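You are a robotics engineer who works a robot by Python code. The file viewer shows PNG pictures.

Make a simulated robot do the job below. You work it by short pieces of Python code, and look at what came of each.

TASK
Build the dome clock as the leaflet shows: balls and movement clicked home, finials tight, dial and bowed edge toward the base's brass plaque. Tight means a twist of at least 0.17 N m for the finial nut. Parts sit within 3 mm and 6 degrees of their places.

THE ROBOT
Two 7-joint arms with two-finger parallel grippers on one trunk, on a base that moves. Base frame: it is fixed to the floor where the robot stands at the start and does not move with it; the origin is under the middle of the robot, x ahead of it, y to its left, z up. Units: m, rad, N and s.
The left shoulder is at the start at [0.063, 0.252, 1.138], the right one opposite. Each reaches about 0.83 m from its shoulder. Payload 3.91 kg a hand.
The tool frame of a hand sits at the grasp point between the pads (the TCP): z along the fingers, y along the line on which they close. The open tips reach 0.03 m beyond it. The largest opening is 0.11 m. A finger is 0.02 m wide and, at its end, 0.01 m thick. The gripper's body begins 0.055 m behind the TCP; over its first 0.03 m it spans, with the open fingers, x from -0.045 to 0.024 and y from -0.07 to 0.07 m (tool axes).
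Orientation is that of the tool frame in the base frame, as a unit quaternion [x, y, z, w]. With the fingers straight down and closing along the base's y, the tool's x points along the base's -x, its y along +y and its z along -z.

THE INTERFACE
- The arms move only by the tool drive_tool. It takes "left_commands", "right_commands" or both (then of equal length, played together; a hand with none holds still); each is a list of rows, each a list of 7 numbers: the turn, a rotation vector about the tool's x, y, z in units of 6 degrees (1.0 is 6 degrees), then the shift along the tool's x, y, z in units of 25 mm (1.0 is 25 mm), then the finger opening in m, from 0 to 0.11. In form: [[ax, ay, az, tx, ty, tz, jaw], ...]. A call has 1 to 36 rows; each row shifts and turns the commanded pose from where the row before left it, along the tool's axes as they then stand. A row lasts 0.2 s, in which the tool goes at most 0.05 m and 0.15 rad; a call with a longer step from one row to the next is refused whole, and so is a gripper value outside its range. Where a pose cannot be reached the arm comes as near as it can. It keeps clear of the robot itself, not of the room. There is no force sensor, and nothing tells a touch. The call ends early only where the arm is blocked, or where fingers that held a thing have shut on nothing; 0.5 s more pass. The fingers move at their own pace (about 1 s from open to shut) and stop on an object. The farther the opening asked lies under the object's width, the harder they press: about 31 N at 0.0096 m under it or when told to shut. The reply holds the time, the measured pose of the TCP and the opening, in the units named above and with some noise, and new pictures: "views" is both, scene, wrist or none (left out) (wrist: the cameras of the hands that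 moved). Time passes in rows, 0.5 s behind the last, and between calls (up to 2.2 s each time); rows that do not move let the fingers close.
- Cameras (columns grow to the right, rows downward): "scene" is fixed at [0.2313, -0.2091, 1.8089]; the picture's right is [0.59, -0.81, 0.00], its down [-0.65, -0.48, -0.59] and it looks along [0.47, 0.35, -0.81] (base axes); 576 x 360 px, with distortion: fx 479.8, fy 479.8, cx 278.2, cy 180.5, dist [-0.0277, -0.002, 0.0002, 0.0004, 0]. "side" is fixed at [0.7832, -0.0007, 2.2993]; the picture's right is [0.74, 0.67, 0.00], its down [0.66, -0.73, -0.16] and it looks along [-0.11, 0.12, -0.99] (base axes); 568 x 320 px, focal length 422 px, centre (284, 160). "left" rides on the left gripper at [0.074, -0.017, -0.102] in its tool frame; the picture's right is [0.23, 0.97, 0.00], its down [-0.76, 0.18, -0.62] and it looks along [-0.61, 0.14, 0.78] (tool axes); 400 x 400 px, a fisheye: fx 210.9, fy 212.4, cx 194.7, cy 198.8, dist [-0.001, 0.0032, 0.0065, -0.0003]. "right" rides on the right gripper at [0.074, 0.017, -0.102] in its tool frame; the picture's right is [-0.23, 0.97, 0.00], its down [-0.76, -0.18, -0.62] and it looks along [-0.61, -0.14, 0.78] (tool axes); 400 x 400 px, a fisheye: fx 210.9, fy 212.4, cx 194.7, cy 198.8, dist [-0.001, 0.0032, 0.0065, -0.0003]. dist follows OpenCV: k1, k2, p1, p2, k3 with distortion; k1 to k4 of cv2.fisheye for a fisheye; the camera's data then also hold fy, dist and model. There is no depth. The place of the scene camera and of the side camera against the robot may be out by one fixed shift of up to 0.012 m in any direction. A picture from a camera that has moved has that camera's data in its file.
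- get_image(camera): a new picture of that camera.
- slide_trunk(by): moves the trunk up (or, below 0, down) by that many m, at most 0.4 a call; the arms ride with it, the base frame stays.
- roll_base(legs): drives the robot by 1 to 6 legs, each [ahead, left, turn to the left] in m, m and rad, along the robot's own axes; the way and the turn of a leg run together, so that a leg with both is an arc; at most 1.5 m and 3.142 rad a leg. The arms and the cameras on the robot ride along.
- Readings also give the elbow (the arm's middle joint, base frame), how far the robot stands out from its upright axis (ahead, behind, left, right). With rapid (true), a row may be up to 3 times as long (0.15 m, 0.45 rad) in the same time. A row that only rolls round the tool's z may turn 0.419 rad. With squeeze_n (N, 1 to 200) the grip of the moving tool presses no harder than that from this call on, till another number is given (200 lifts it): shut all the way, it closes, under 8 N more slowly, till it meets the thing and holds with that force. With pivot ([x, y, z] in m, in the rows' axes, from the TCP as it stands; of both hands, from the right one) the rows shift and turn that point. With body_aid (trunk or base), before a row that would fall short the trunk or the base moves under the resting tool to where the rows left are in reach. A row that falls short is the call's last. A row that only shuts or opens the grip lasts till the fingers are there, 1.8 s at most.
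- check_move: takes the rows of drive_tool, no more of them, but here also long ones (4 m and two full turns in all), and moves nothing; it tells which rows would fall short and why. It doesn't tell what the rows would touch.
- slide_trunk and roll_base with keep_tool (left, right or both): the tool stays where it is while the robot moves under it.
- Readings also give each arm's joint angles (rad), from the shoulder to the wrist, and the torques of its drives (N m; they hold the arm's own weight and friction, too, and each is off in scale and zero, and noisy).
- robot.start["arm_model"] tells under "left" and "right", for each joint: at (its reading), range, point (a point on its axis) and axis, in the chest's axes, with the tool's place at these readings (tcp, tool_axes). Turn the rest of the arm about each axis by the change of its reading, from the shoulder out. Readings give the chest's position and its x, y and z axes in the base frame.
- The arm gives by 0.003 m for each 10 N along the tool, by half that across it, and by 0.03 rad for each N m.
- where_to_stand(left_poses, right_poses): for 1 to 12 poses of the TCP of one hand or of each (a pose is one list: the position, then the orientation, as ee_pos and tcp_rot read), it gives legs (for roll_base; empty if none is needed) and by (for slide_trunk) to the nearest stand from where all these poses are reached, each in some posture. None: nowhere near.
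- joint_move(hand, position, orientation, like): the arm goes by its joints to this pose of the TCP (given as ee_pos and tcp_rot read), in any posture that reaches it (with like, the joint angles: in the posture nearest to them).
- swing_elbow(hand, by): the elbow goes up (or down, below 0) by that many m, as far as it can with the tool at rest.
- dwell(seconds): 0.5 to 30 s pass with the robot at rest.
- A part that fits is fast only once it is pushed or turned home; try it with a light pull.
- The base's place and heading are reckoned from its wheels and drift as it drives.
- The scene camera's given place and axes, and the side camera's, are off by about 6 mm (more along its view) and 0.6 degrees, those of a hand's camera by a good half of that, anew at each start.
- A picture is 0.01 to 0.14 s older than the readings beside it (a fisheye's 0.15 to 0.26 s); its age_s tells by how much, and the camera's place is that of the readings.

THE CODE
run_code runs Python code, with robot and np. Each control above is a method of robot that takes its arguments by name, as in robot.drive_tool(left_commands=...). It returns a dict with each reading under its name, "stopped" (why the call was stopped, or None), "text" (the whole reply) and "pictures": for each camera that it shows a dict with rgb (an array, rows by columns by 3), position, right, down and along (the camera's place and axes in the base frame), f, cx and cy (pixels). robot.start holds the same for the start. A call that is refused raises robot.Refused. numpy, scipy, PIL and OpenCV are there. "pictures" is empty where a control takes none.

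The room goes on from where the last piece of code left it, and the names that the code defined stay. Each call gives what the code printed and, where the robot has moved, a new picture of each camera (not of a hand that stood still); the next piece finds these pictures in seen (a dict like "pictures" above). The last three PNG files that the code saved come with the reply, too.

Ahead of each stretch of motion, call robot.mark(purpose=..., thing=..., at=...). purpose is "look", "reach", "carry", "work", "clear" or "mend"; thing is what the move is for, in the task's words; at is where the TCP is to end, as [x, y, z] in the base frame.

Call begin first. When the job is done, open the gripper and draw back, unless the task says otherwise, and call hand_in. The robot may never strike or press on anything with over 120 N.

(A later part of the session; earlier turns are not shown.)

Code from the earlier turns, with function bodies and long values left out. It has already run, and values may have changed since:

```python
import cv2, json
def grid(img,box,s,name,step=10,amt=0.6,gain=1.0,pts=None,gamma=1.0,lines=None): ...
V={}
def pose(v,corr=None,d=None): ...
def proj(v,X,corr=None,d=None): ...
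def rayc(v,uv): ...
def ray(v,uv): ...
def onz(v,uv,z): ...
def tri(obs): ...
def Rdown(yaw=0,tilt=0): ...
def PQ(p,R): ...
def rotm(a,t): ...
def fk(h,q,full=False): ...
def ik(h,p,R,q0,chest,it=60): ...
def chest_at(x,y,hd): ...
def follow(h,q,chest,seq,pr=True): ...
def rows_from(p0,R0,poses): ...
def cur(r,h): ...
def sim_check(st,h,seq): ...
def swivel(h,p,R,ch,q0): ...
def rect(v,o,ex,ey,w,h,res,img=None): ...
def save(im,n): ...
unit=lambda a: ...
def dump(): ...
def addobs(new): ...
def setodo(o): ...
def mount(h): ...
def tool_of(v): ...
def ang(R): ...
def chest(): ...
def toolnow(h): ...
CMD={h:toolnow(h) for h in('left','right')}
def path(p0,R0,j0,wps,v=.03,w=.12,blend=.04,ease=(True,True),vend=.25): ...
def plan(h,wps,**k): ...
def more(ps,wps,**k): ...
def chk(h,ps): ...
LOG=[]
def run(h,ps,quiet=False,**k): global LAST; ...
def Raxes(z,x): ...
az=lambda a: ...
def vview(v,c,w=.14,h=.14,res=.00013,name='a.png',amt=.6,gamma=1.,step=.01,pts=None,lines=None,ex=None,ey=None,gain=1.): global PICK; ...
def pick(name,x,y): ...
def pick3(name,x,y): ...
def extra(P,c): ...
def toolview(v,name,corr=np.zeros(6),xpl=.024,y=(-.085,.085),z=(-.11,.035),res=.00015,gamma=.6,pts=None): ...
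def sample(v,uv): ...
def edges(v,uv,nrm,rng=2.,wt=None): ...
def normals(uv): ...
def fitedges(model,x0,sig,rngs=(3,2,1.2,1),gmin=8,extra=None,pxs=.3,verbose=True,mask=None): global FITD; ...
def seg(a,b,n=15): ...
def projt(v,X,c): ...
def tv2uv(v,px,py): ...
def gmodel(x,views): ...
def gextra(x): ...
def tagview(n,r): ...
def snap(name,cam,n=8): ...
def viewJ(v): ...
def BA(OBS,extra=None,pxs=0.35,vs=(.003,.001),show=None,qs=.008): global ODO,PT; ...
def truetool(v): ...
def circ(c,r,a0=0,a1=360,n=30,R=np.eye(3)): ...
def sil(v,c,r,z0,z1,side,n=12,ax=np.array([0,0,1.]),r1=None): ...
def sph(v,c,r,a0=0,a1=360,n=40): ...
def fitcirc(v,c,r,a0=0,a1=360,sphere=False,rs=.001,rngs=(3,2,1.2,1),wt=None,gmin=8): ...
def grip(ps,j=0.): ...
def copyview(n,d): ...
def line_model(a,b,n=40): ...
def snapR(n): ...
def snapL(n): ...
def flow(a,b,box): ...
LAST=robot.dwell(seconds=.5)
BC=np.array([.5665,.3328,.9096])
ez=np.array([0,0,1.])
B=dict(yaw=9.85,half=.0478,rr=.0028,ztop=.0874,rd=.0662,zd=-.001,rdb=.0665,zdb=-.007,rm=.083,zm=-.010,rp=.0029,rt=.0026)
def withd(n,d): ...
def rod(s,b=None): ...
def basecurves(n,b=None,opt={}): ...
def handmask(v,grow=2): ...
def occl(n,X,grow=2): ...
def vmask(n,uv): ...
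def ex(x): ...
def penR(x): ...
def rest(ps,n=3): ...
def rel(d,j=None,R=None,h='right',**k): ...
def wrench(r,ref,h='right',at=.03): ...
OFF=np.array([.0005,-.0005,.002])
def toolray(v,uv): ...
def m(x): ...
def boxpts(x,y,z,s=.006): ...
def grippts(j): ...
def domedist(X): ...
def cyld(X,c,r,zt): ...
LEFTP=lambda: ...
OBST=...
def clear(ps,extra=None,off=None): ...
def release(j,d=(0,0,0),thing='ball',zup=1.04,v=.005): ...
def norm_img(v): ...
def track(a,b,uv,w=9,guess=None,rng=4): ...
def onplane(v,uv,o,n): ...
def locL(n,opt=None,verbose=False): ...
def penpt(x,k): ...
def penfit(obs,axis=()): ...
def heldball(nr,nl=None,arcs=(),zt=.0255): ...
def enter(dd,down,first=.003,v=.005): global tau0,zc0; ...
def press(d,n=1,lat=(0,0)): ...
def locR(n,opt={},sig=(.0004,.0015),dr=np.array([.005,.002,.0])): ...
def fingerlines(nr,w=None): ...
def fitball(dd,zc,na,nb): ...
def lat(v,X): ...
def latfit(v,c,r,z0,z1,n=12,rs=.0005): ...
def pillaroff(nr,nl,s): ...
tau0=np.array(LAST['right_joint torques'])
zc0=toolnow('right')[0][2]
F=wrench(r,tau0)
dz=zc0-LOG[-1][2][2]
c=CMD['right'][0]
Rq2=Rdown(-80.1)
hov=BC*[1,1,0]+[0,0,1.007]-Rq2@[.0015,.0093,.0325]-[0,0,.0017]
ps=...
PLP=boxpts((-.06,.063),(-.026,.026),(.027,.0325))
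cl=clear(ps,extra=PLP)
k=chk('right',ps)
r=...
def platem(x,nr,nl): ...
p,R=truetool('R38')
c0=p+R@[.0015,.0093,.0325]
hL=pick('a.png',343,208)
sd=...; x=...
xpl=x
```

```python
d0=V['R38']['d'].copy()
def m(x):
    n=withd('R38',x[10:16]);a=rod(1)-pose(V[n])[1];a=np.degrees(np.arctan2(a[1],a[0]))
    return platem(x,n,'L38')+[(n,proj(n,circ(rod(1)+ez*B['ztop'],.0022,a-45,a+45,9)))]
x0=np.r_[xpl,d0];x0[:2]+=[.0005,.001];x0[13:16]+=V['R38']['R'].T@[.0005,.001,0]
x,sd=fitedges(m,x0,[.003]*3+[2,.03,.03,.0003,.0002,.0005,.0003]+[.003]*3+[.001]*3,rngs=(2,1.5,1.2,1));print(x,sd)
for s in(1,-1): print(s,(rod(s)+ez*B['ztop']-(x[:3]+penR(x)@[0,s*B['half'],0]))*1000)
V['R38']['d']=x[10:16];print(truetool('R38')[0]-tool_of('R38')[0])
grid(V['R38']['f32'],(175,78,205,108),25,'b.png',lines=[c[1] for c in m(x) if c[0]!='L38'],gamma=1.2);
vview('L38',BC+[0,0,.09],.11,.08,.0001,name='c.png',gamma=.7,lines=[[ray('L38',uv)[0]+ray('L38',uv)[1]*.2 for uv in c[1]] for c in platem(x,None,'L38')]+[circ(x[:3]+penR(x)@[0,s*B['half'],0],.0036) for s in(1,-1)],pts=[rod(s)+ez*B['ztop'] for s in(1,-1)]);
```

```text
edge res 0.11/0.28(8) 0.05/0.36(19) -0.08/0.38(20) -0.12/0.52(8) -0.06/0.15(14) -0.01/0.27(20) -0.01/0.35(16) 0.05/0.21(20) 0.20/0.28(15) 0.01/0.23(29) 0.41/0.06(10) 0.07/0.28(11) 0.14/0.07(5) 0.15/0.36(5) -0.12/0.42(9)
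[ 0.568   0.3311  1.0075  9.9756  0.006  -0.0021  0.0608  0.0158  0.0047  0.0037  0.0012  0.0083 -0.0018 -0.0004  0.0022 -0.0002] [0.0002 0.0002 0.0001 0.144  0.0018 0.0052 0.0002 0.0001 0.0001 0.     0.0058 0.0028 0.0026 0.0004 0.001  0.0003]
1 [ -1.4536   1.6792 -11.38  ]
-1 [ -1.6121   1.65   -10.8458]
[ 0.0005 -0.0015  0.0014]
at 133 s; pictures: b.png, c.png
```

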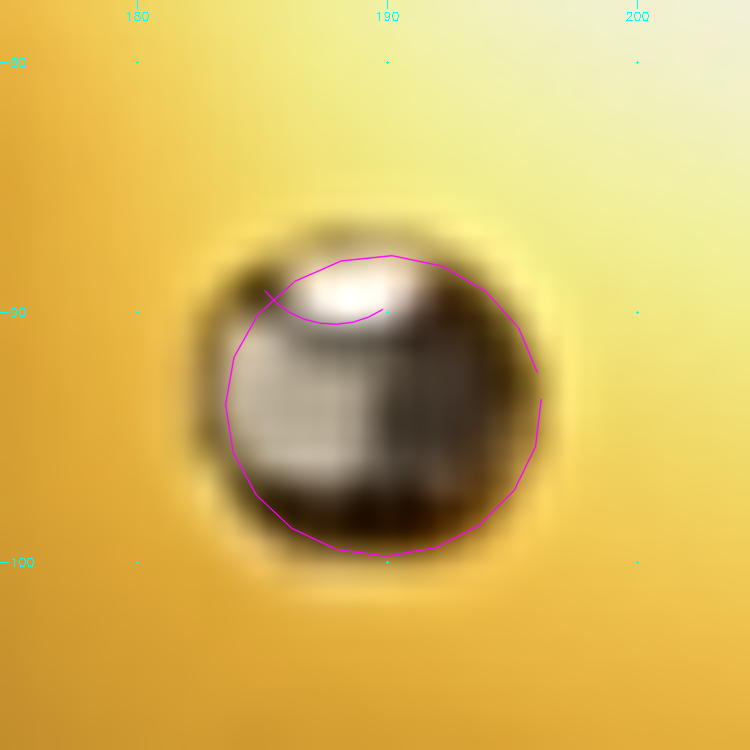

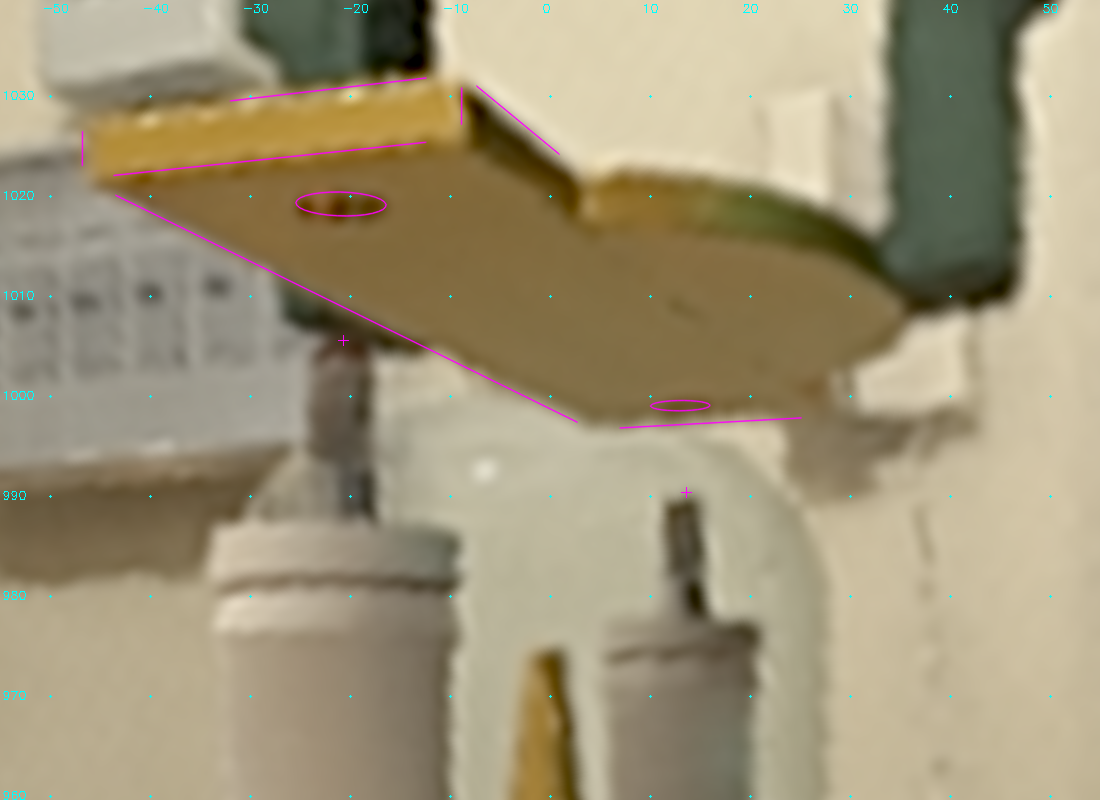

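```python
import inspect
print(OFF, list(V.keys()), {k:(type(v), getattr(v,'shape',None)) for k,v in OBST.items()} if isinstance(OBST,dict) else OBST)
grid(V['R38']['f32'],(0,0,400,400),2.5,'a.png',step=50)
grid(V['L38']['f32'],(0,0,400,400),2.5,'b.png',step=50)
save(cv2.resize(robot.get_image(camera='scene')['pictures']['scene']['rgb'],None,fx=2,fy=2,interpolation=cv2.INTER_CUBIC),'c.png')
```

```text
[ 0.0005 -0.0005  0.002 ] ['S0', 'D0', 'L0', 'R0', 'R1', 'L1', '_tmp', 'L2', 'R2', 'S1', 'D1', 'L3', 'R3', 'R4', 'R5', 'L5', 'R6', 'L6', 'R7', 'L7', '~R7', '~L7', 'R8', 'L8', '~R8', '~L8', 'R9', 'L9', '~R9', '~L9', 'R10', 'L10', '~R10', '~L10', 'R11', 'L11', '~L11', 'R12', 'L12', '~R12', '~L12', 'R13', 'L13', '~R13', '~L13', 'R14', 'L14', '~R14', '~L14', 'R15', 'L15', '~R15', '~L15', 'R16', 'L16', '~R16', '~L16', 'R17', 'L17', '~R17', '~L17', '~L3', 'R18', 'L18', '~L18', 'R19', 'L19', '~R19', 'R20', 'L20', '~R20', 'R21', 'L21', '~R21', 'R22', 'L22', 'R23', 'L23', '~R23', 'R24', 'L24', '~R24', 'R25', 'L25', '~R25', 'R26', 'L26', 'R27', 'L27', '~R27', 'R28', 'L28', '~R28', 'R29', 'L29', '~R29', 'R30', 'L30', 'R31', 'L31', '~R31', 'R32', 'L32', 'R33', 'L33', 'R34', 'L34', '~R34', 'R35', 'L35', 'R36', 'L36', 'R37', 'L37', 'R38', 'L38', '~R38'] {'dome': (<class 'function'>, None), 'rodL': (<class 'function'>, None), 'rodR': (<class 'function'>, None), 'stem': (<class 'function'>, None), 'left': (<class 'function'>, None), 'mov': (<class 'function'>, None), 'leaf': (<class 'function'>, None), 'pilL': (<class 'function'>, None), 'pilR': (<class 'function'>, None)}
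at 133 s; pictures: a.png, b.png, c.png
```

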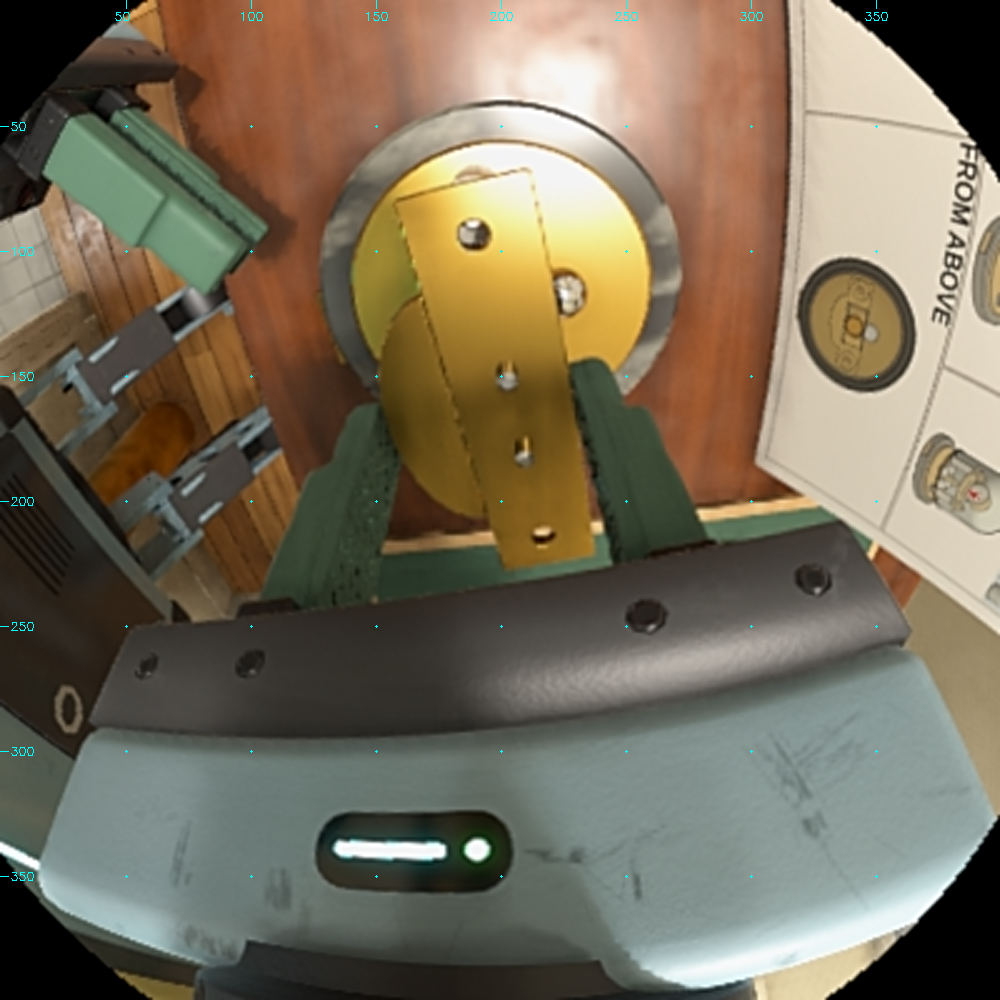

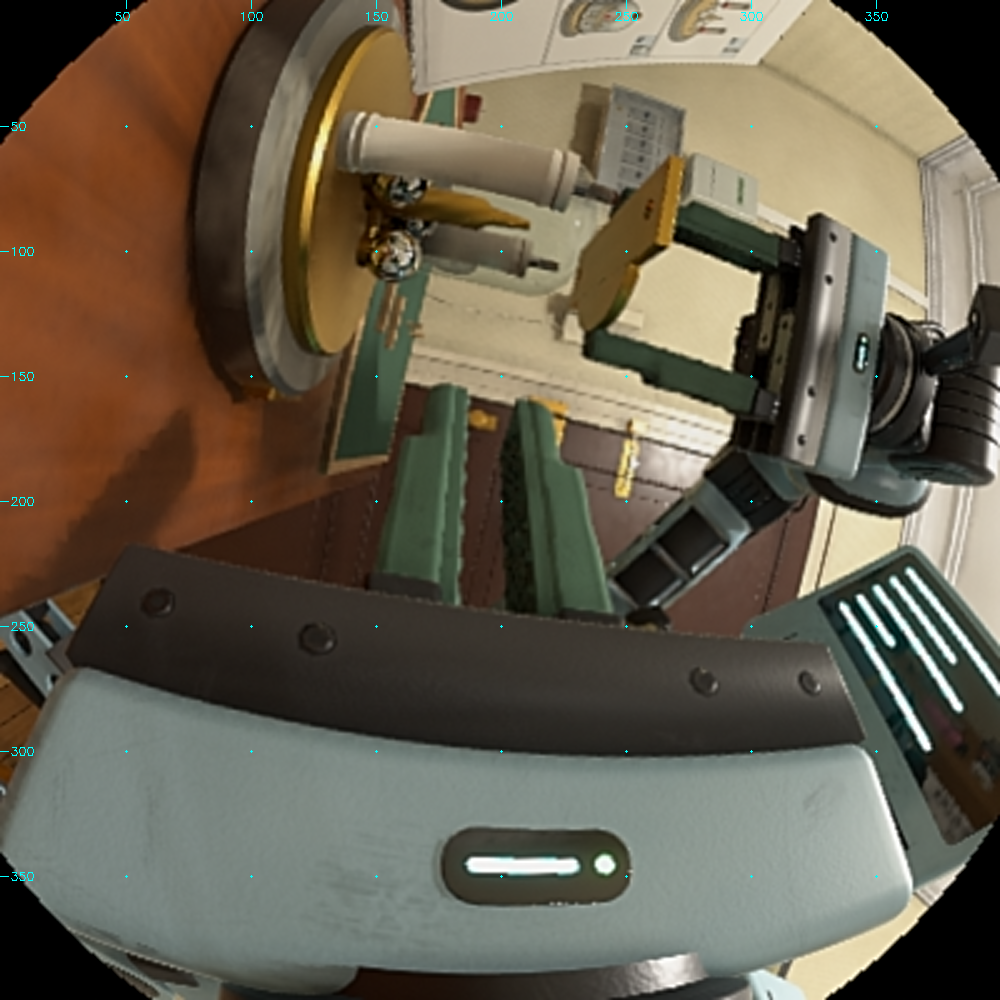

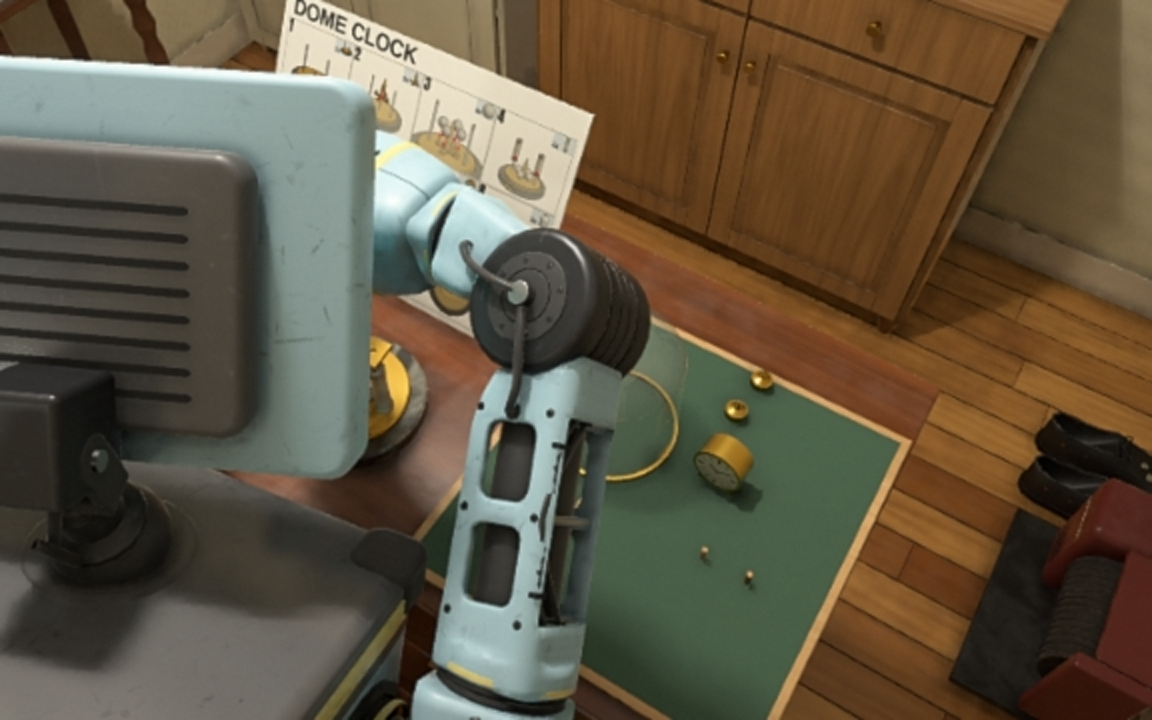

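```python
c=CMD['right'][0]
robot.mark(purpose="carry",thing="plate",at=[c[0]-.001,c[1]+.0017,c[2]-.027])
F,dz=enter([-.001,.0017],.017,first=.005)
snapR('R39');snapL('L39');locL('L39')
grid(V['R39']['f32'],(120,40,280,240),5,'a.png',step=20)
grid(V['L39']['f32'],(180,30,320,170),7,'b.png',step=20)
```

```text
right t 134.5 stop None tcp [0.5571 0.3317 1.0212] err mm [0.5 0.3 0.4] rot err [ 1.6 -0.9 -2.7] read-cam [-0.9  0.4  1.4] jaw 0.0513
   q [2.566, -0.084, -1.96, 1.478, 2.168, -1.246, 3.014] tau [15.89, 5.3, 6.9, -3.24, 0.05, 0.64, 0.08] elbow [0.5439, 0.0359, 1.2941] chest [0.1967, 0.1452, 1.1469]
F [ 0.1 -2.4  1.8] went 0.017459326186422874
L39 dev [-0.8 -1.2 -0.7 -0.3 -0.1  0.1] n 9 rms 1.01
at 135 s; pictures: scene, right, side, a.png, b.png
```

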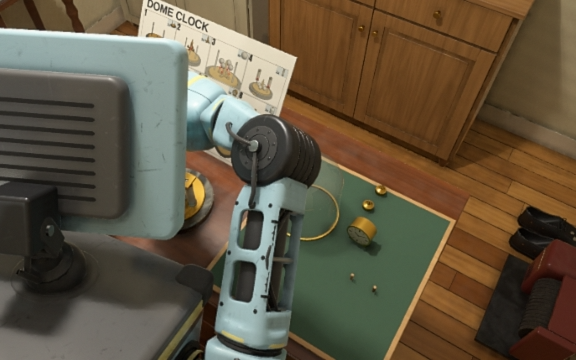

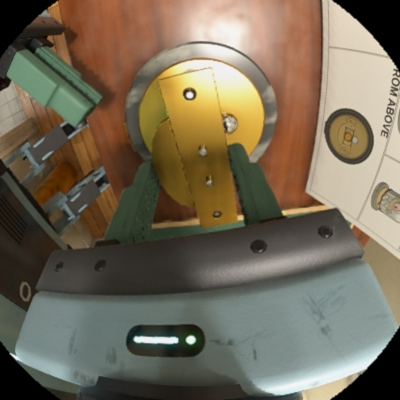

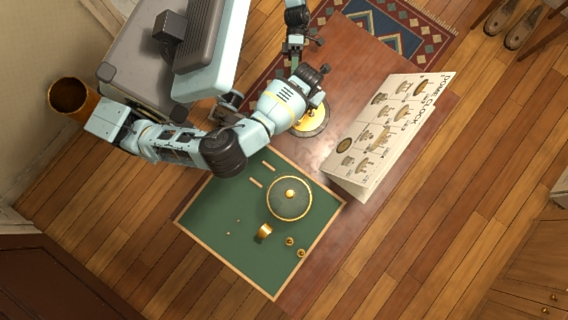

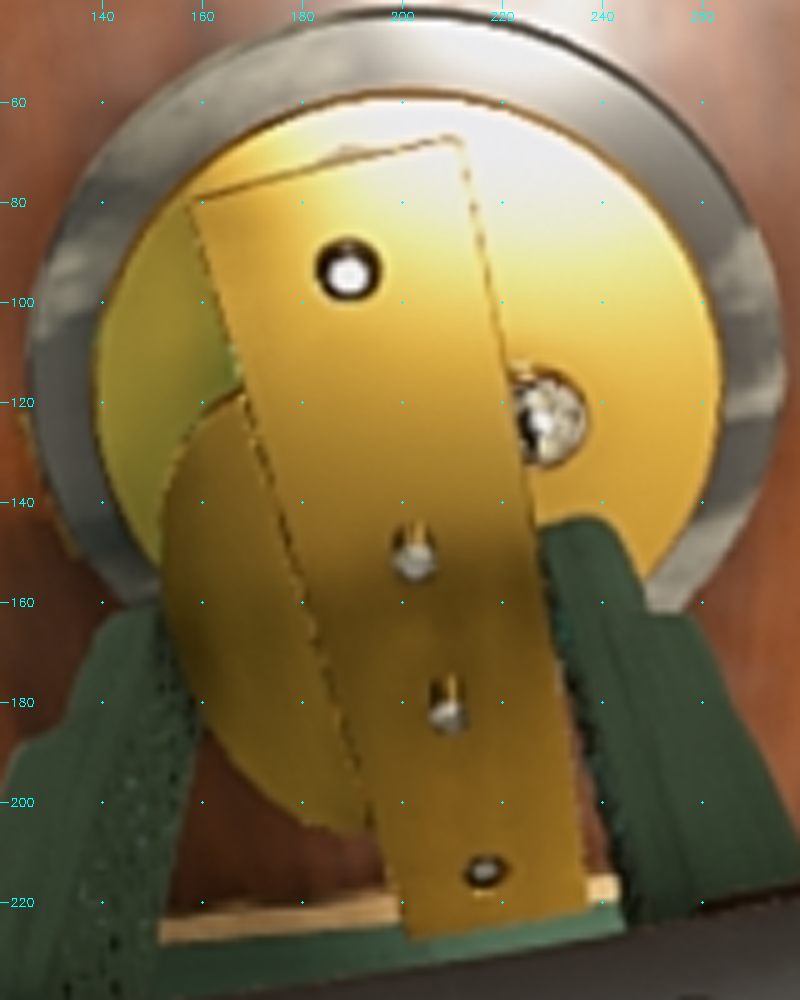

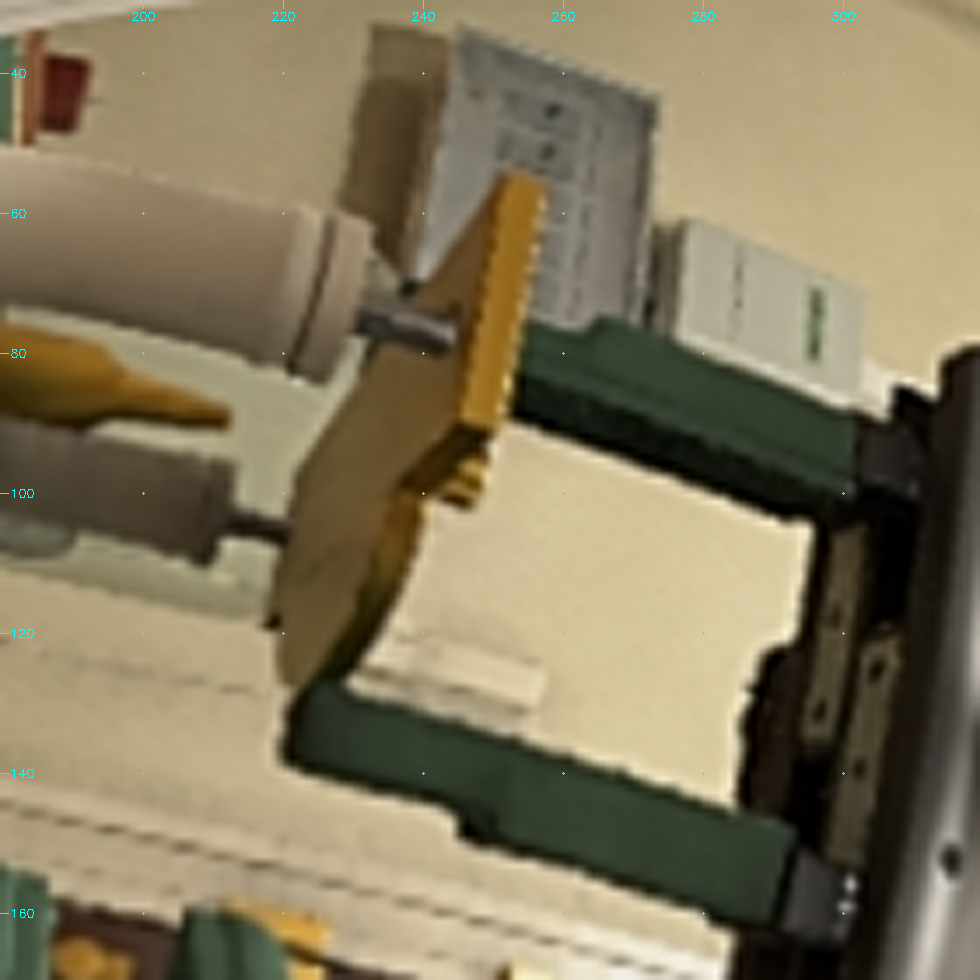

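```python
F,dz=press(.0105,n=1)
snapR('R40');snapL('L40');locL('L40')
grid(V['R40']['f32'],(120,40,280,240),5,'a.png',step=20)
grid(V['L40']['f32'],(180,30,320,170),7,'b.png',step=20)
```

```text
right t 135.8 stop None tcp [0.5565 0.3317 1.0167] err mm [-0.1  0.3  6.4] rot err [ 3.7 -7.7 -2. ] read-cam [-0.2  0.5  0.6] jaw 0.0513
   q [2.567, -0.091, -1.979, 1.485, 2.171, -1.222, 3.014] tau [11.12, 3.64, 3.33, -0.59, 0.08, 0.79, 0.08] elbow [0.5399, 0.0358, 1.2936] chest [0.1952, 0.1469, 1.1483]
F [ 0.2 -2.9 15.8] went 0.02194581955866659
L40 dev [-0.9 -1.8  0.4  0.8  0.5  0.1] n 9 rms 0.56
at 136 s; pictures: scene, right, side, a.png, b.png
```

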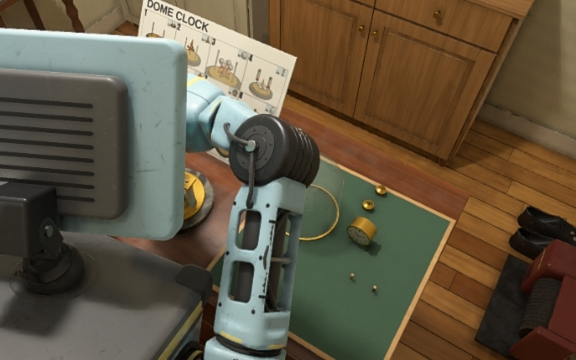

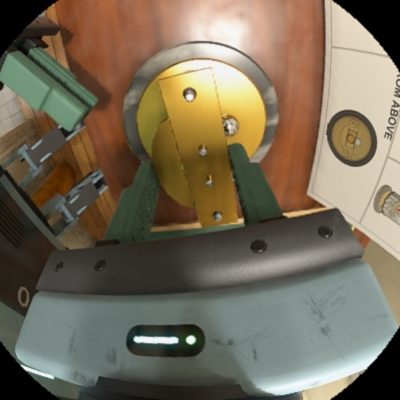

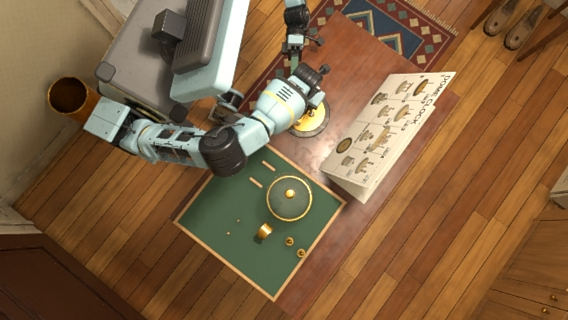

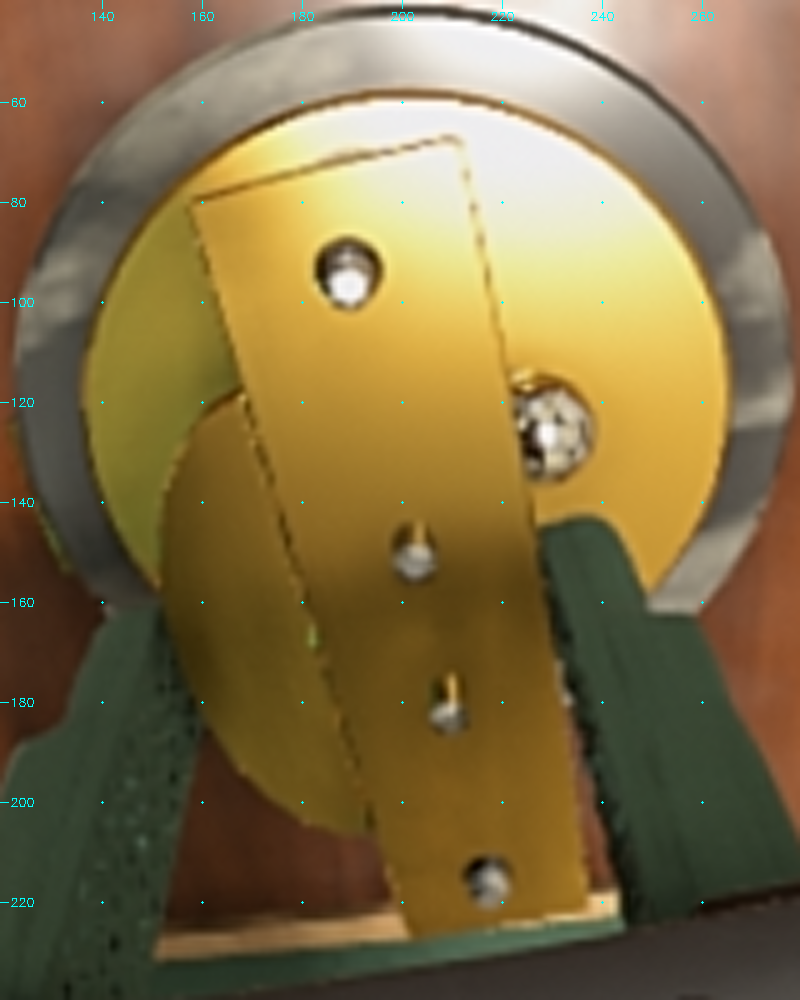

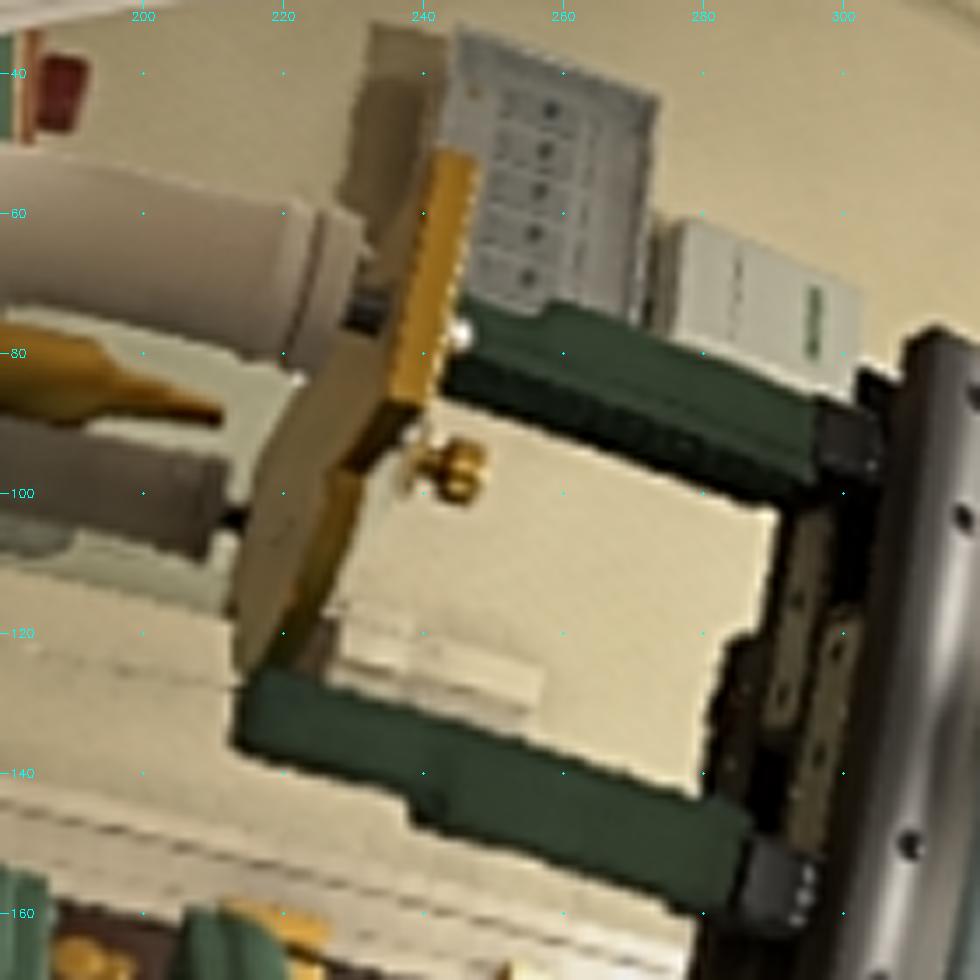

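```python
im=V['R40']['f32']
a=grid(im,(175,80,205,110),16,None,step=5);b=grid(im,(202,201,232,231),16,None,step=5,gamma=.7)
im=V['R39']['f32']
c=grid(im,(175,80,205,110),16,None,step=5);d=grid(im,(202,201,232,231),16,None,step=5,gamma=.7)
save(np.vstack([np.hstack([a,b]),np.hstack([c,d])]),'a.png')
a=vview('L40',rod(1)*[1,1,0]+[0,0,.988],.04,.04,.00008,'x.png',step=.005,gamma=.7)
b=vview('L39',rod(1)*[1,1,0]+[0,0,.988],.04,.04,.00008,'x.png',step=.005,gamma=.7)
c=vview('L38',rod(1)*[1,1,0]+[0,0,.988],.04,.04,.00008,'x.png',step=.005,gamma=.7)
d=vview('L36',rod(1)*[1,1,0]+[0,0,.988],.04,.04,.00008,'x.png',step=.005,gamma=.7)
save(np.vstack([np.hstack([a,b]),np.hstack([c,d])]),'b.png')
a=vview('L40',rod(-1)*[1,1,0]+[0,0,.988],.04,.04,.00008,'x.png',step=.005,gamma=.7)
b=vview('L39',rod(-1)*[1,1,0]+[0,0,.988],.04,.04,.00008,'x.png',step=.005,gamma=.7)
c=vview('L38',rod(-1)*[1,1,0]+[0,0,.988],.04,.04,.00008,'x.png',step=.005,gamma=.7)
d=vview('L36',rod(-1)*[1,1,0]+[0,0,.988],.04,.04,.00008,'x.png',step=.005,gamma=.7)
import os;os.remove('x.png')
save(np.vstack([np.hstack([a,b]),np.hstack([c,d])]),'c.png')
print(B)
```

```text
{'yaw': np.float64(9.879508891570008), 'half': 0.0478, 'rr': np.float64(0.0027629130574911565), 'ztop': np.float64(0.08683271914117668), 'rd': np.float64(0.06672588708300611), 'zd': np.float64(-0.0009710901044416296), 'rdb': np.float64(0.06786368704338712), 'zdb': np.float64(-0.008079125600545101), 'rm': np.float64(0.08357509359020199), 'zm': -0.01, 'rp': np.float64(0.002919132590482152), 'rt': np.float64(0.002450557346656711)}
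at 136 s; pictures: a.png, b.png, c.png
```

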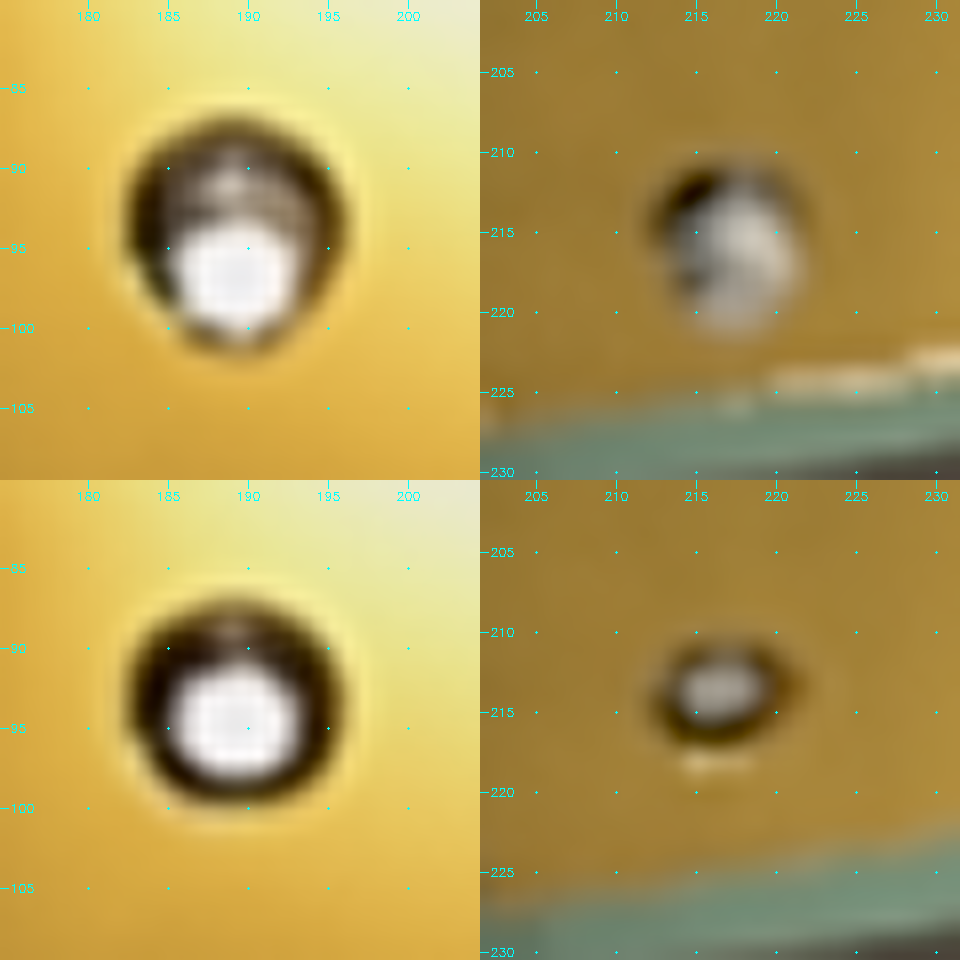

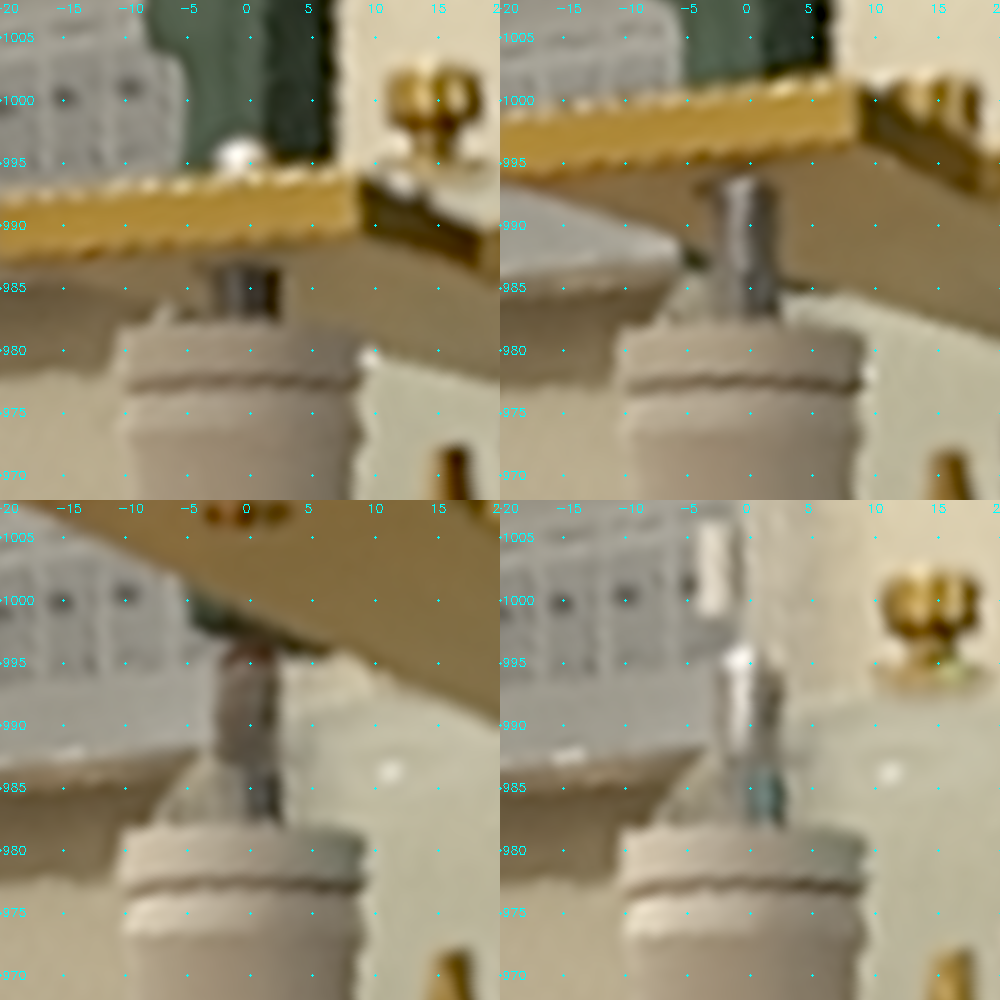

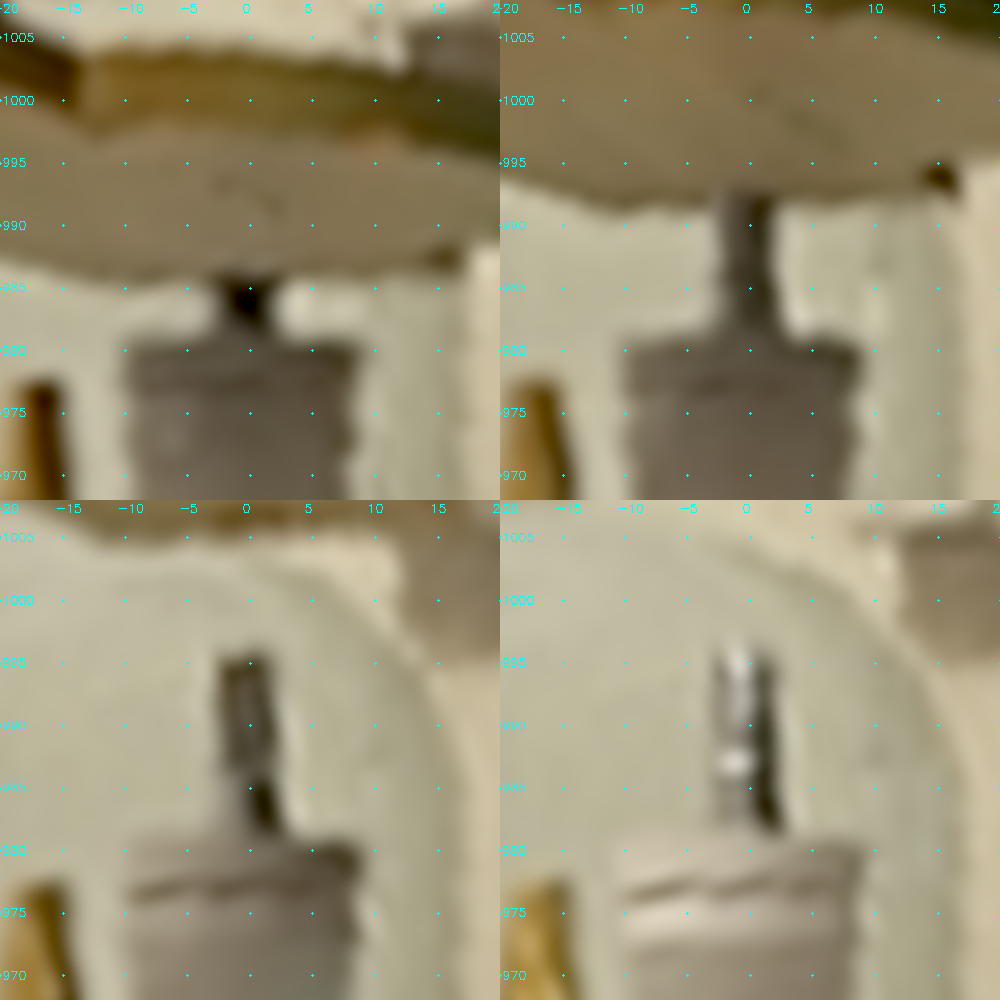

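```python
def fitc2(v,uv,z,r,a0=0,a1=360,rs=.0004,rngs=(1.5,1.2,1)):
    c=onz(v,np.array(uv,float),z);u,rr=fitcirc(v,c,r,a0,a1,rs=rs,rngs=rngs);return onz(v,u,z),rr,u
ey_=az(9.88+90);ex_=az(9.88)
for n,zt,tips in(('R39',.9975,[(189.1,94.4),(216.4,213.4)]),('R40',.9909,[(189.3,96.6),(217.5,219.3)])):
    p,R=truetool(n);print(n,p)
    dz=p[2]-.0277-zt
    for uv,tip in zip([(189.2,93.5),(216.5,213.8)],tips):
        h,r,u=fitc2('R39',uv,truetool('R39')[0][2]-.0277,.0036);h=onz(n,u,zt+dz)
        t,rt,ut=fitc2(n,tip,.9964+dz,.002)
        print(' hole',u.round(2),round(r*1e3,2),'tip',ut.round(2),round(rt*1e3,2),'rod-hole',np.round([(t-h)@ex_*1e3,(t-h)@ey_*1e3],2),'dz',round(dz*1e3,1),h)
```

```text
R39 [0.5571 0.3324 1.0232]
 hole [189.23  93.5 ] 3.89 tip [189.25  94.64] 2.17 rod-hole [-0.22 -0.87] dz -2.0 [0.5583 0.3832 0.9955]
 hole [216.75 213.92] 3.69 tip [216.48 213.79] 1.69 rod-hole [-0.27 -0.82] dz -2.0 [0.5745 0.2893 0.9955]
R40 [0.5565 0.3325 1.0187]
 hole [189.23  93.5 ] 3.89 tip [189.26  96.66] 2.02 rod-hole [-0.12 -0.9 ] dz 0.1 [0.5579 0.3833 0.991 ]
 hole [216.75 213.92] 3.69 tip [217.93 219.33] 2.07 rod-hole [ 0.32 -0.89] dz 0.1 [0.5742 0.2893 0.991 ]
at 136 s; pictures: none, as the robot has not moved
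```

```python
c=CMD['right'][0].copy();R=CMD['right'][1];d=-.0012*ey_
robot.mark(purpose="carry",thing="plate",at=list(c+d-ez*.0012))
ps=[(c+ez*.0055+d*.5,R,0.),(c+ez*.0055+d,R,0.),(c+ez*.002+d,R,0.),(c-ez*.0012+d,R,0.)]
r=run('right',rest(ps,1));print(wrench(r,tau0),zc0-LOG[-1][2][2])
snapR('R41');snapL('L41');locL('L41')
grid(V['R41']['f32'],(120,40,280,240),5,'a.png',step=20)
grid(V['L41']['f32'],(180,30,320,170),7,'b.png',step=20)
```

```text
right t 136.9 stop None tcp [0.5551 0.33   1.0164] err mm [-1.7 -0.3  7.3] rot err [ 5.4 -7.3 -0.9] read-cam [1.8 1.9 1. ] jaw 0.0513
   q [2.567, -0.087, -1.977, 1.494, 2.164, -1.218, 3.019] tau [10.8, 3.23, 3.21, -0.27, 0.41, 0.23, 0.17] elbow [0.5406, 0.0344, 1.2952] chest [0.1955, 0.1471, 1.1483]
[ 1.6 -0.4 14.9] 0.02227098027896446
L41 dev [ 0.4 -0.5  1.1  0.3  0.9  0.1] n 9 rms 0.48
at 137 s; pictures: scene, side, a.png, b.png
```

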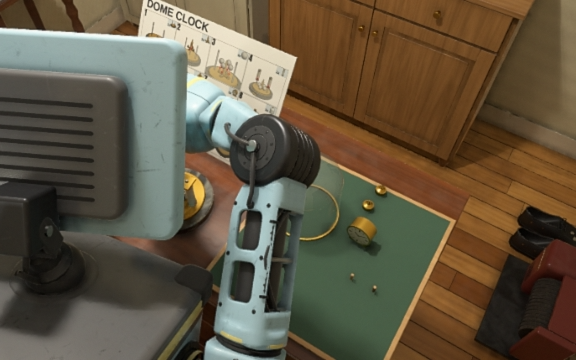

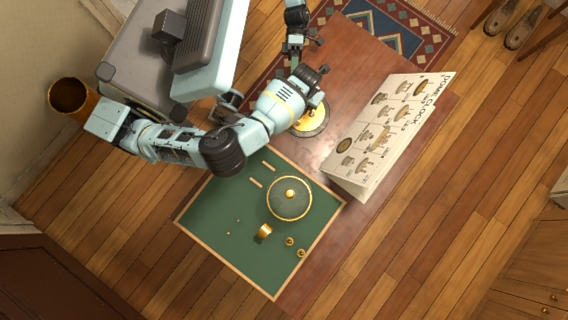

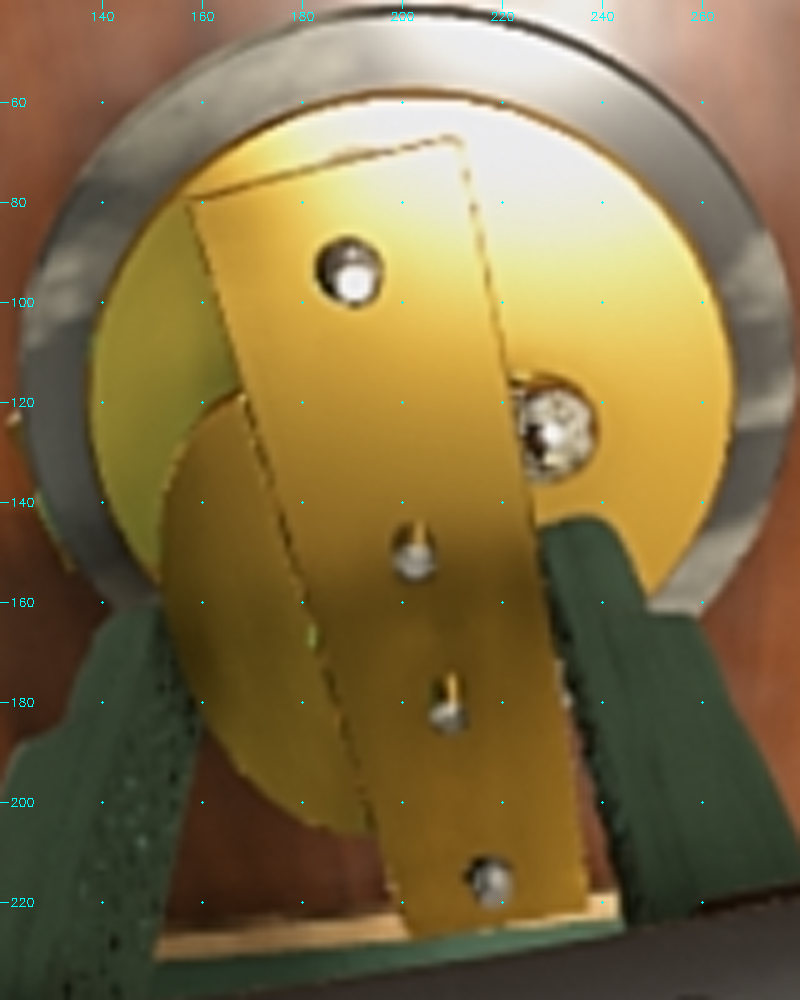

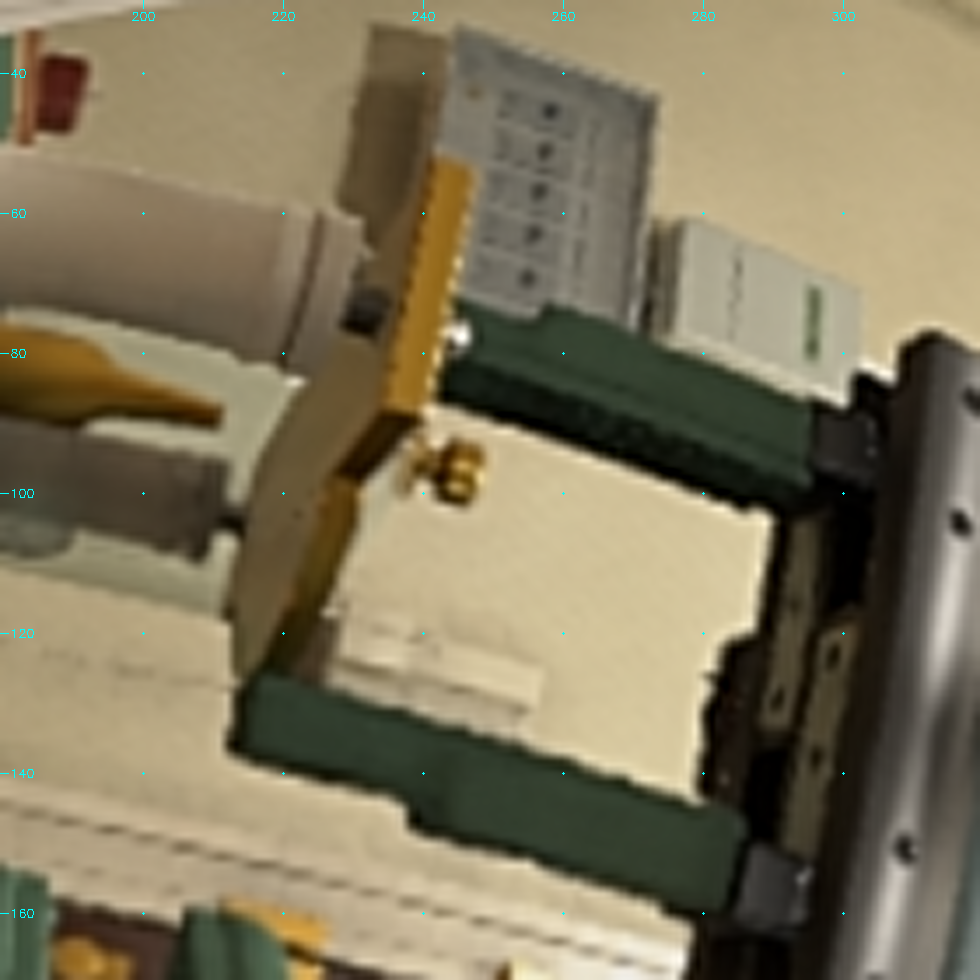

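```python
HU=[np.array([189.23,93.5]),np.array([216.75,213.92])]
def holeoff(n,tips):
    p,R=truetool(n);print(n,p)
    for u,tip in zip(HU,tips):
        h=onz(n,u,p[2]-.0277)
        t,rt,ut=fitc2(n,tip,.9965,.002)
        print(' tip',ut.round(2),round(rt*1e3,2),'rod-hole',np.round([(t-h)@ex_*1e3,(t-h)@ey_*1e3],2))
holeoff('R40',[(189.3,96.6),(217.5,219.3)]);holeoff('R41',[(190.4,96.),(218.3,219.3)])
im=V['R41']['f32']
a=grid(im,(175,80,205,110),16,None,step=5);b=grid(im,(202,201,232,231),16,None,step=5,gamma=.7)
im=V['R40']['f32']
c=grid(im,(175,80,205,110),16,None,step=5);d=grid(im,(202,201,232,231),16,None,step=5,gamma=.7)
save(np.vstack([np.hstack([a,b]),np.hstack([c,d])]),'a.png')
for l in LOG[-4:]: print(l[1][0],l[2],l[4]['right_ee_pos'],l[4]['right_joint torques'])
```

```text
R40 [0.5565 0.3325 1.0187]
 tip [189.26  96.66] 2.02 rod-hole [-0.12 -0.89]
 tip [217.93 219.33] 2.07 rod-hole [ 0.32 -0.85]
R41 [0.5552 0.3307 1.0183]
 tip [190.52  96.04] 2.06 rod-hole [ 0.66 -0.65]
 tip [218.53 219.18] 2.22 rod-hole [ 0.83 -0.49]
[0.5576 0.3297 1.0378] [0.5578 0.3291 1.0386] [0.5577, 0.3304, 1.0375] [15.77, 6.79, 6.95, -3.08, 0.03, 0.12, 0.1]
[0.5566 0.3314 1.0208] [0.5571 0.3317 1.0212] [0.5562, 0.3321, 1.0226] [15.89, 5.3, 6.9, -3.24, 0.05, 0.64, 0.08]
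[0.5566 0.3314 1.0103] [0.5565 0.3317 1.0167] [0.5563, 0.3322, 1.0173] [11.12, 3.64, 3.33, -0.59, 0.08, 0.79, 0.08]
[0.5568 0.3302 1.0091] [0.5551 0.33   1.0164] [0.5569, 0.3319, 1.0174] [10.8, 3.23, 3.21, -0.27, 0.41, 0.23, 0.17]
at 137 s; pictures: a.png
```

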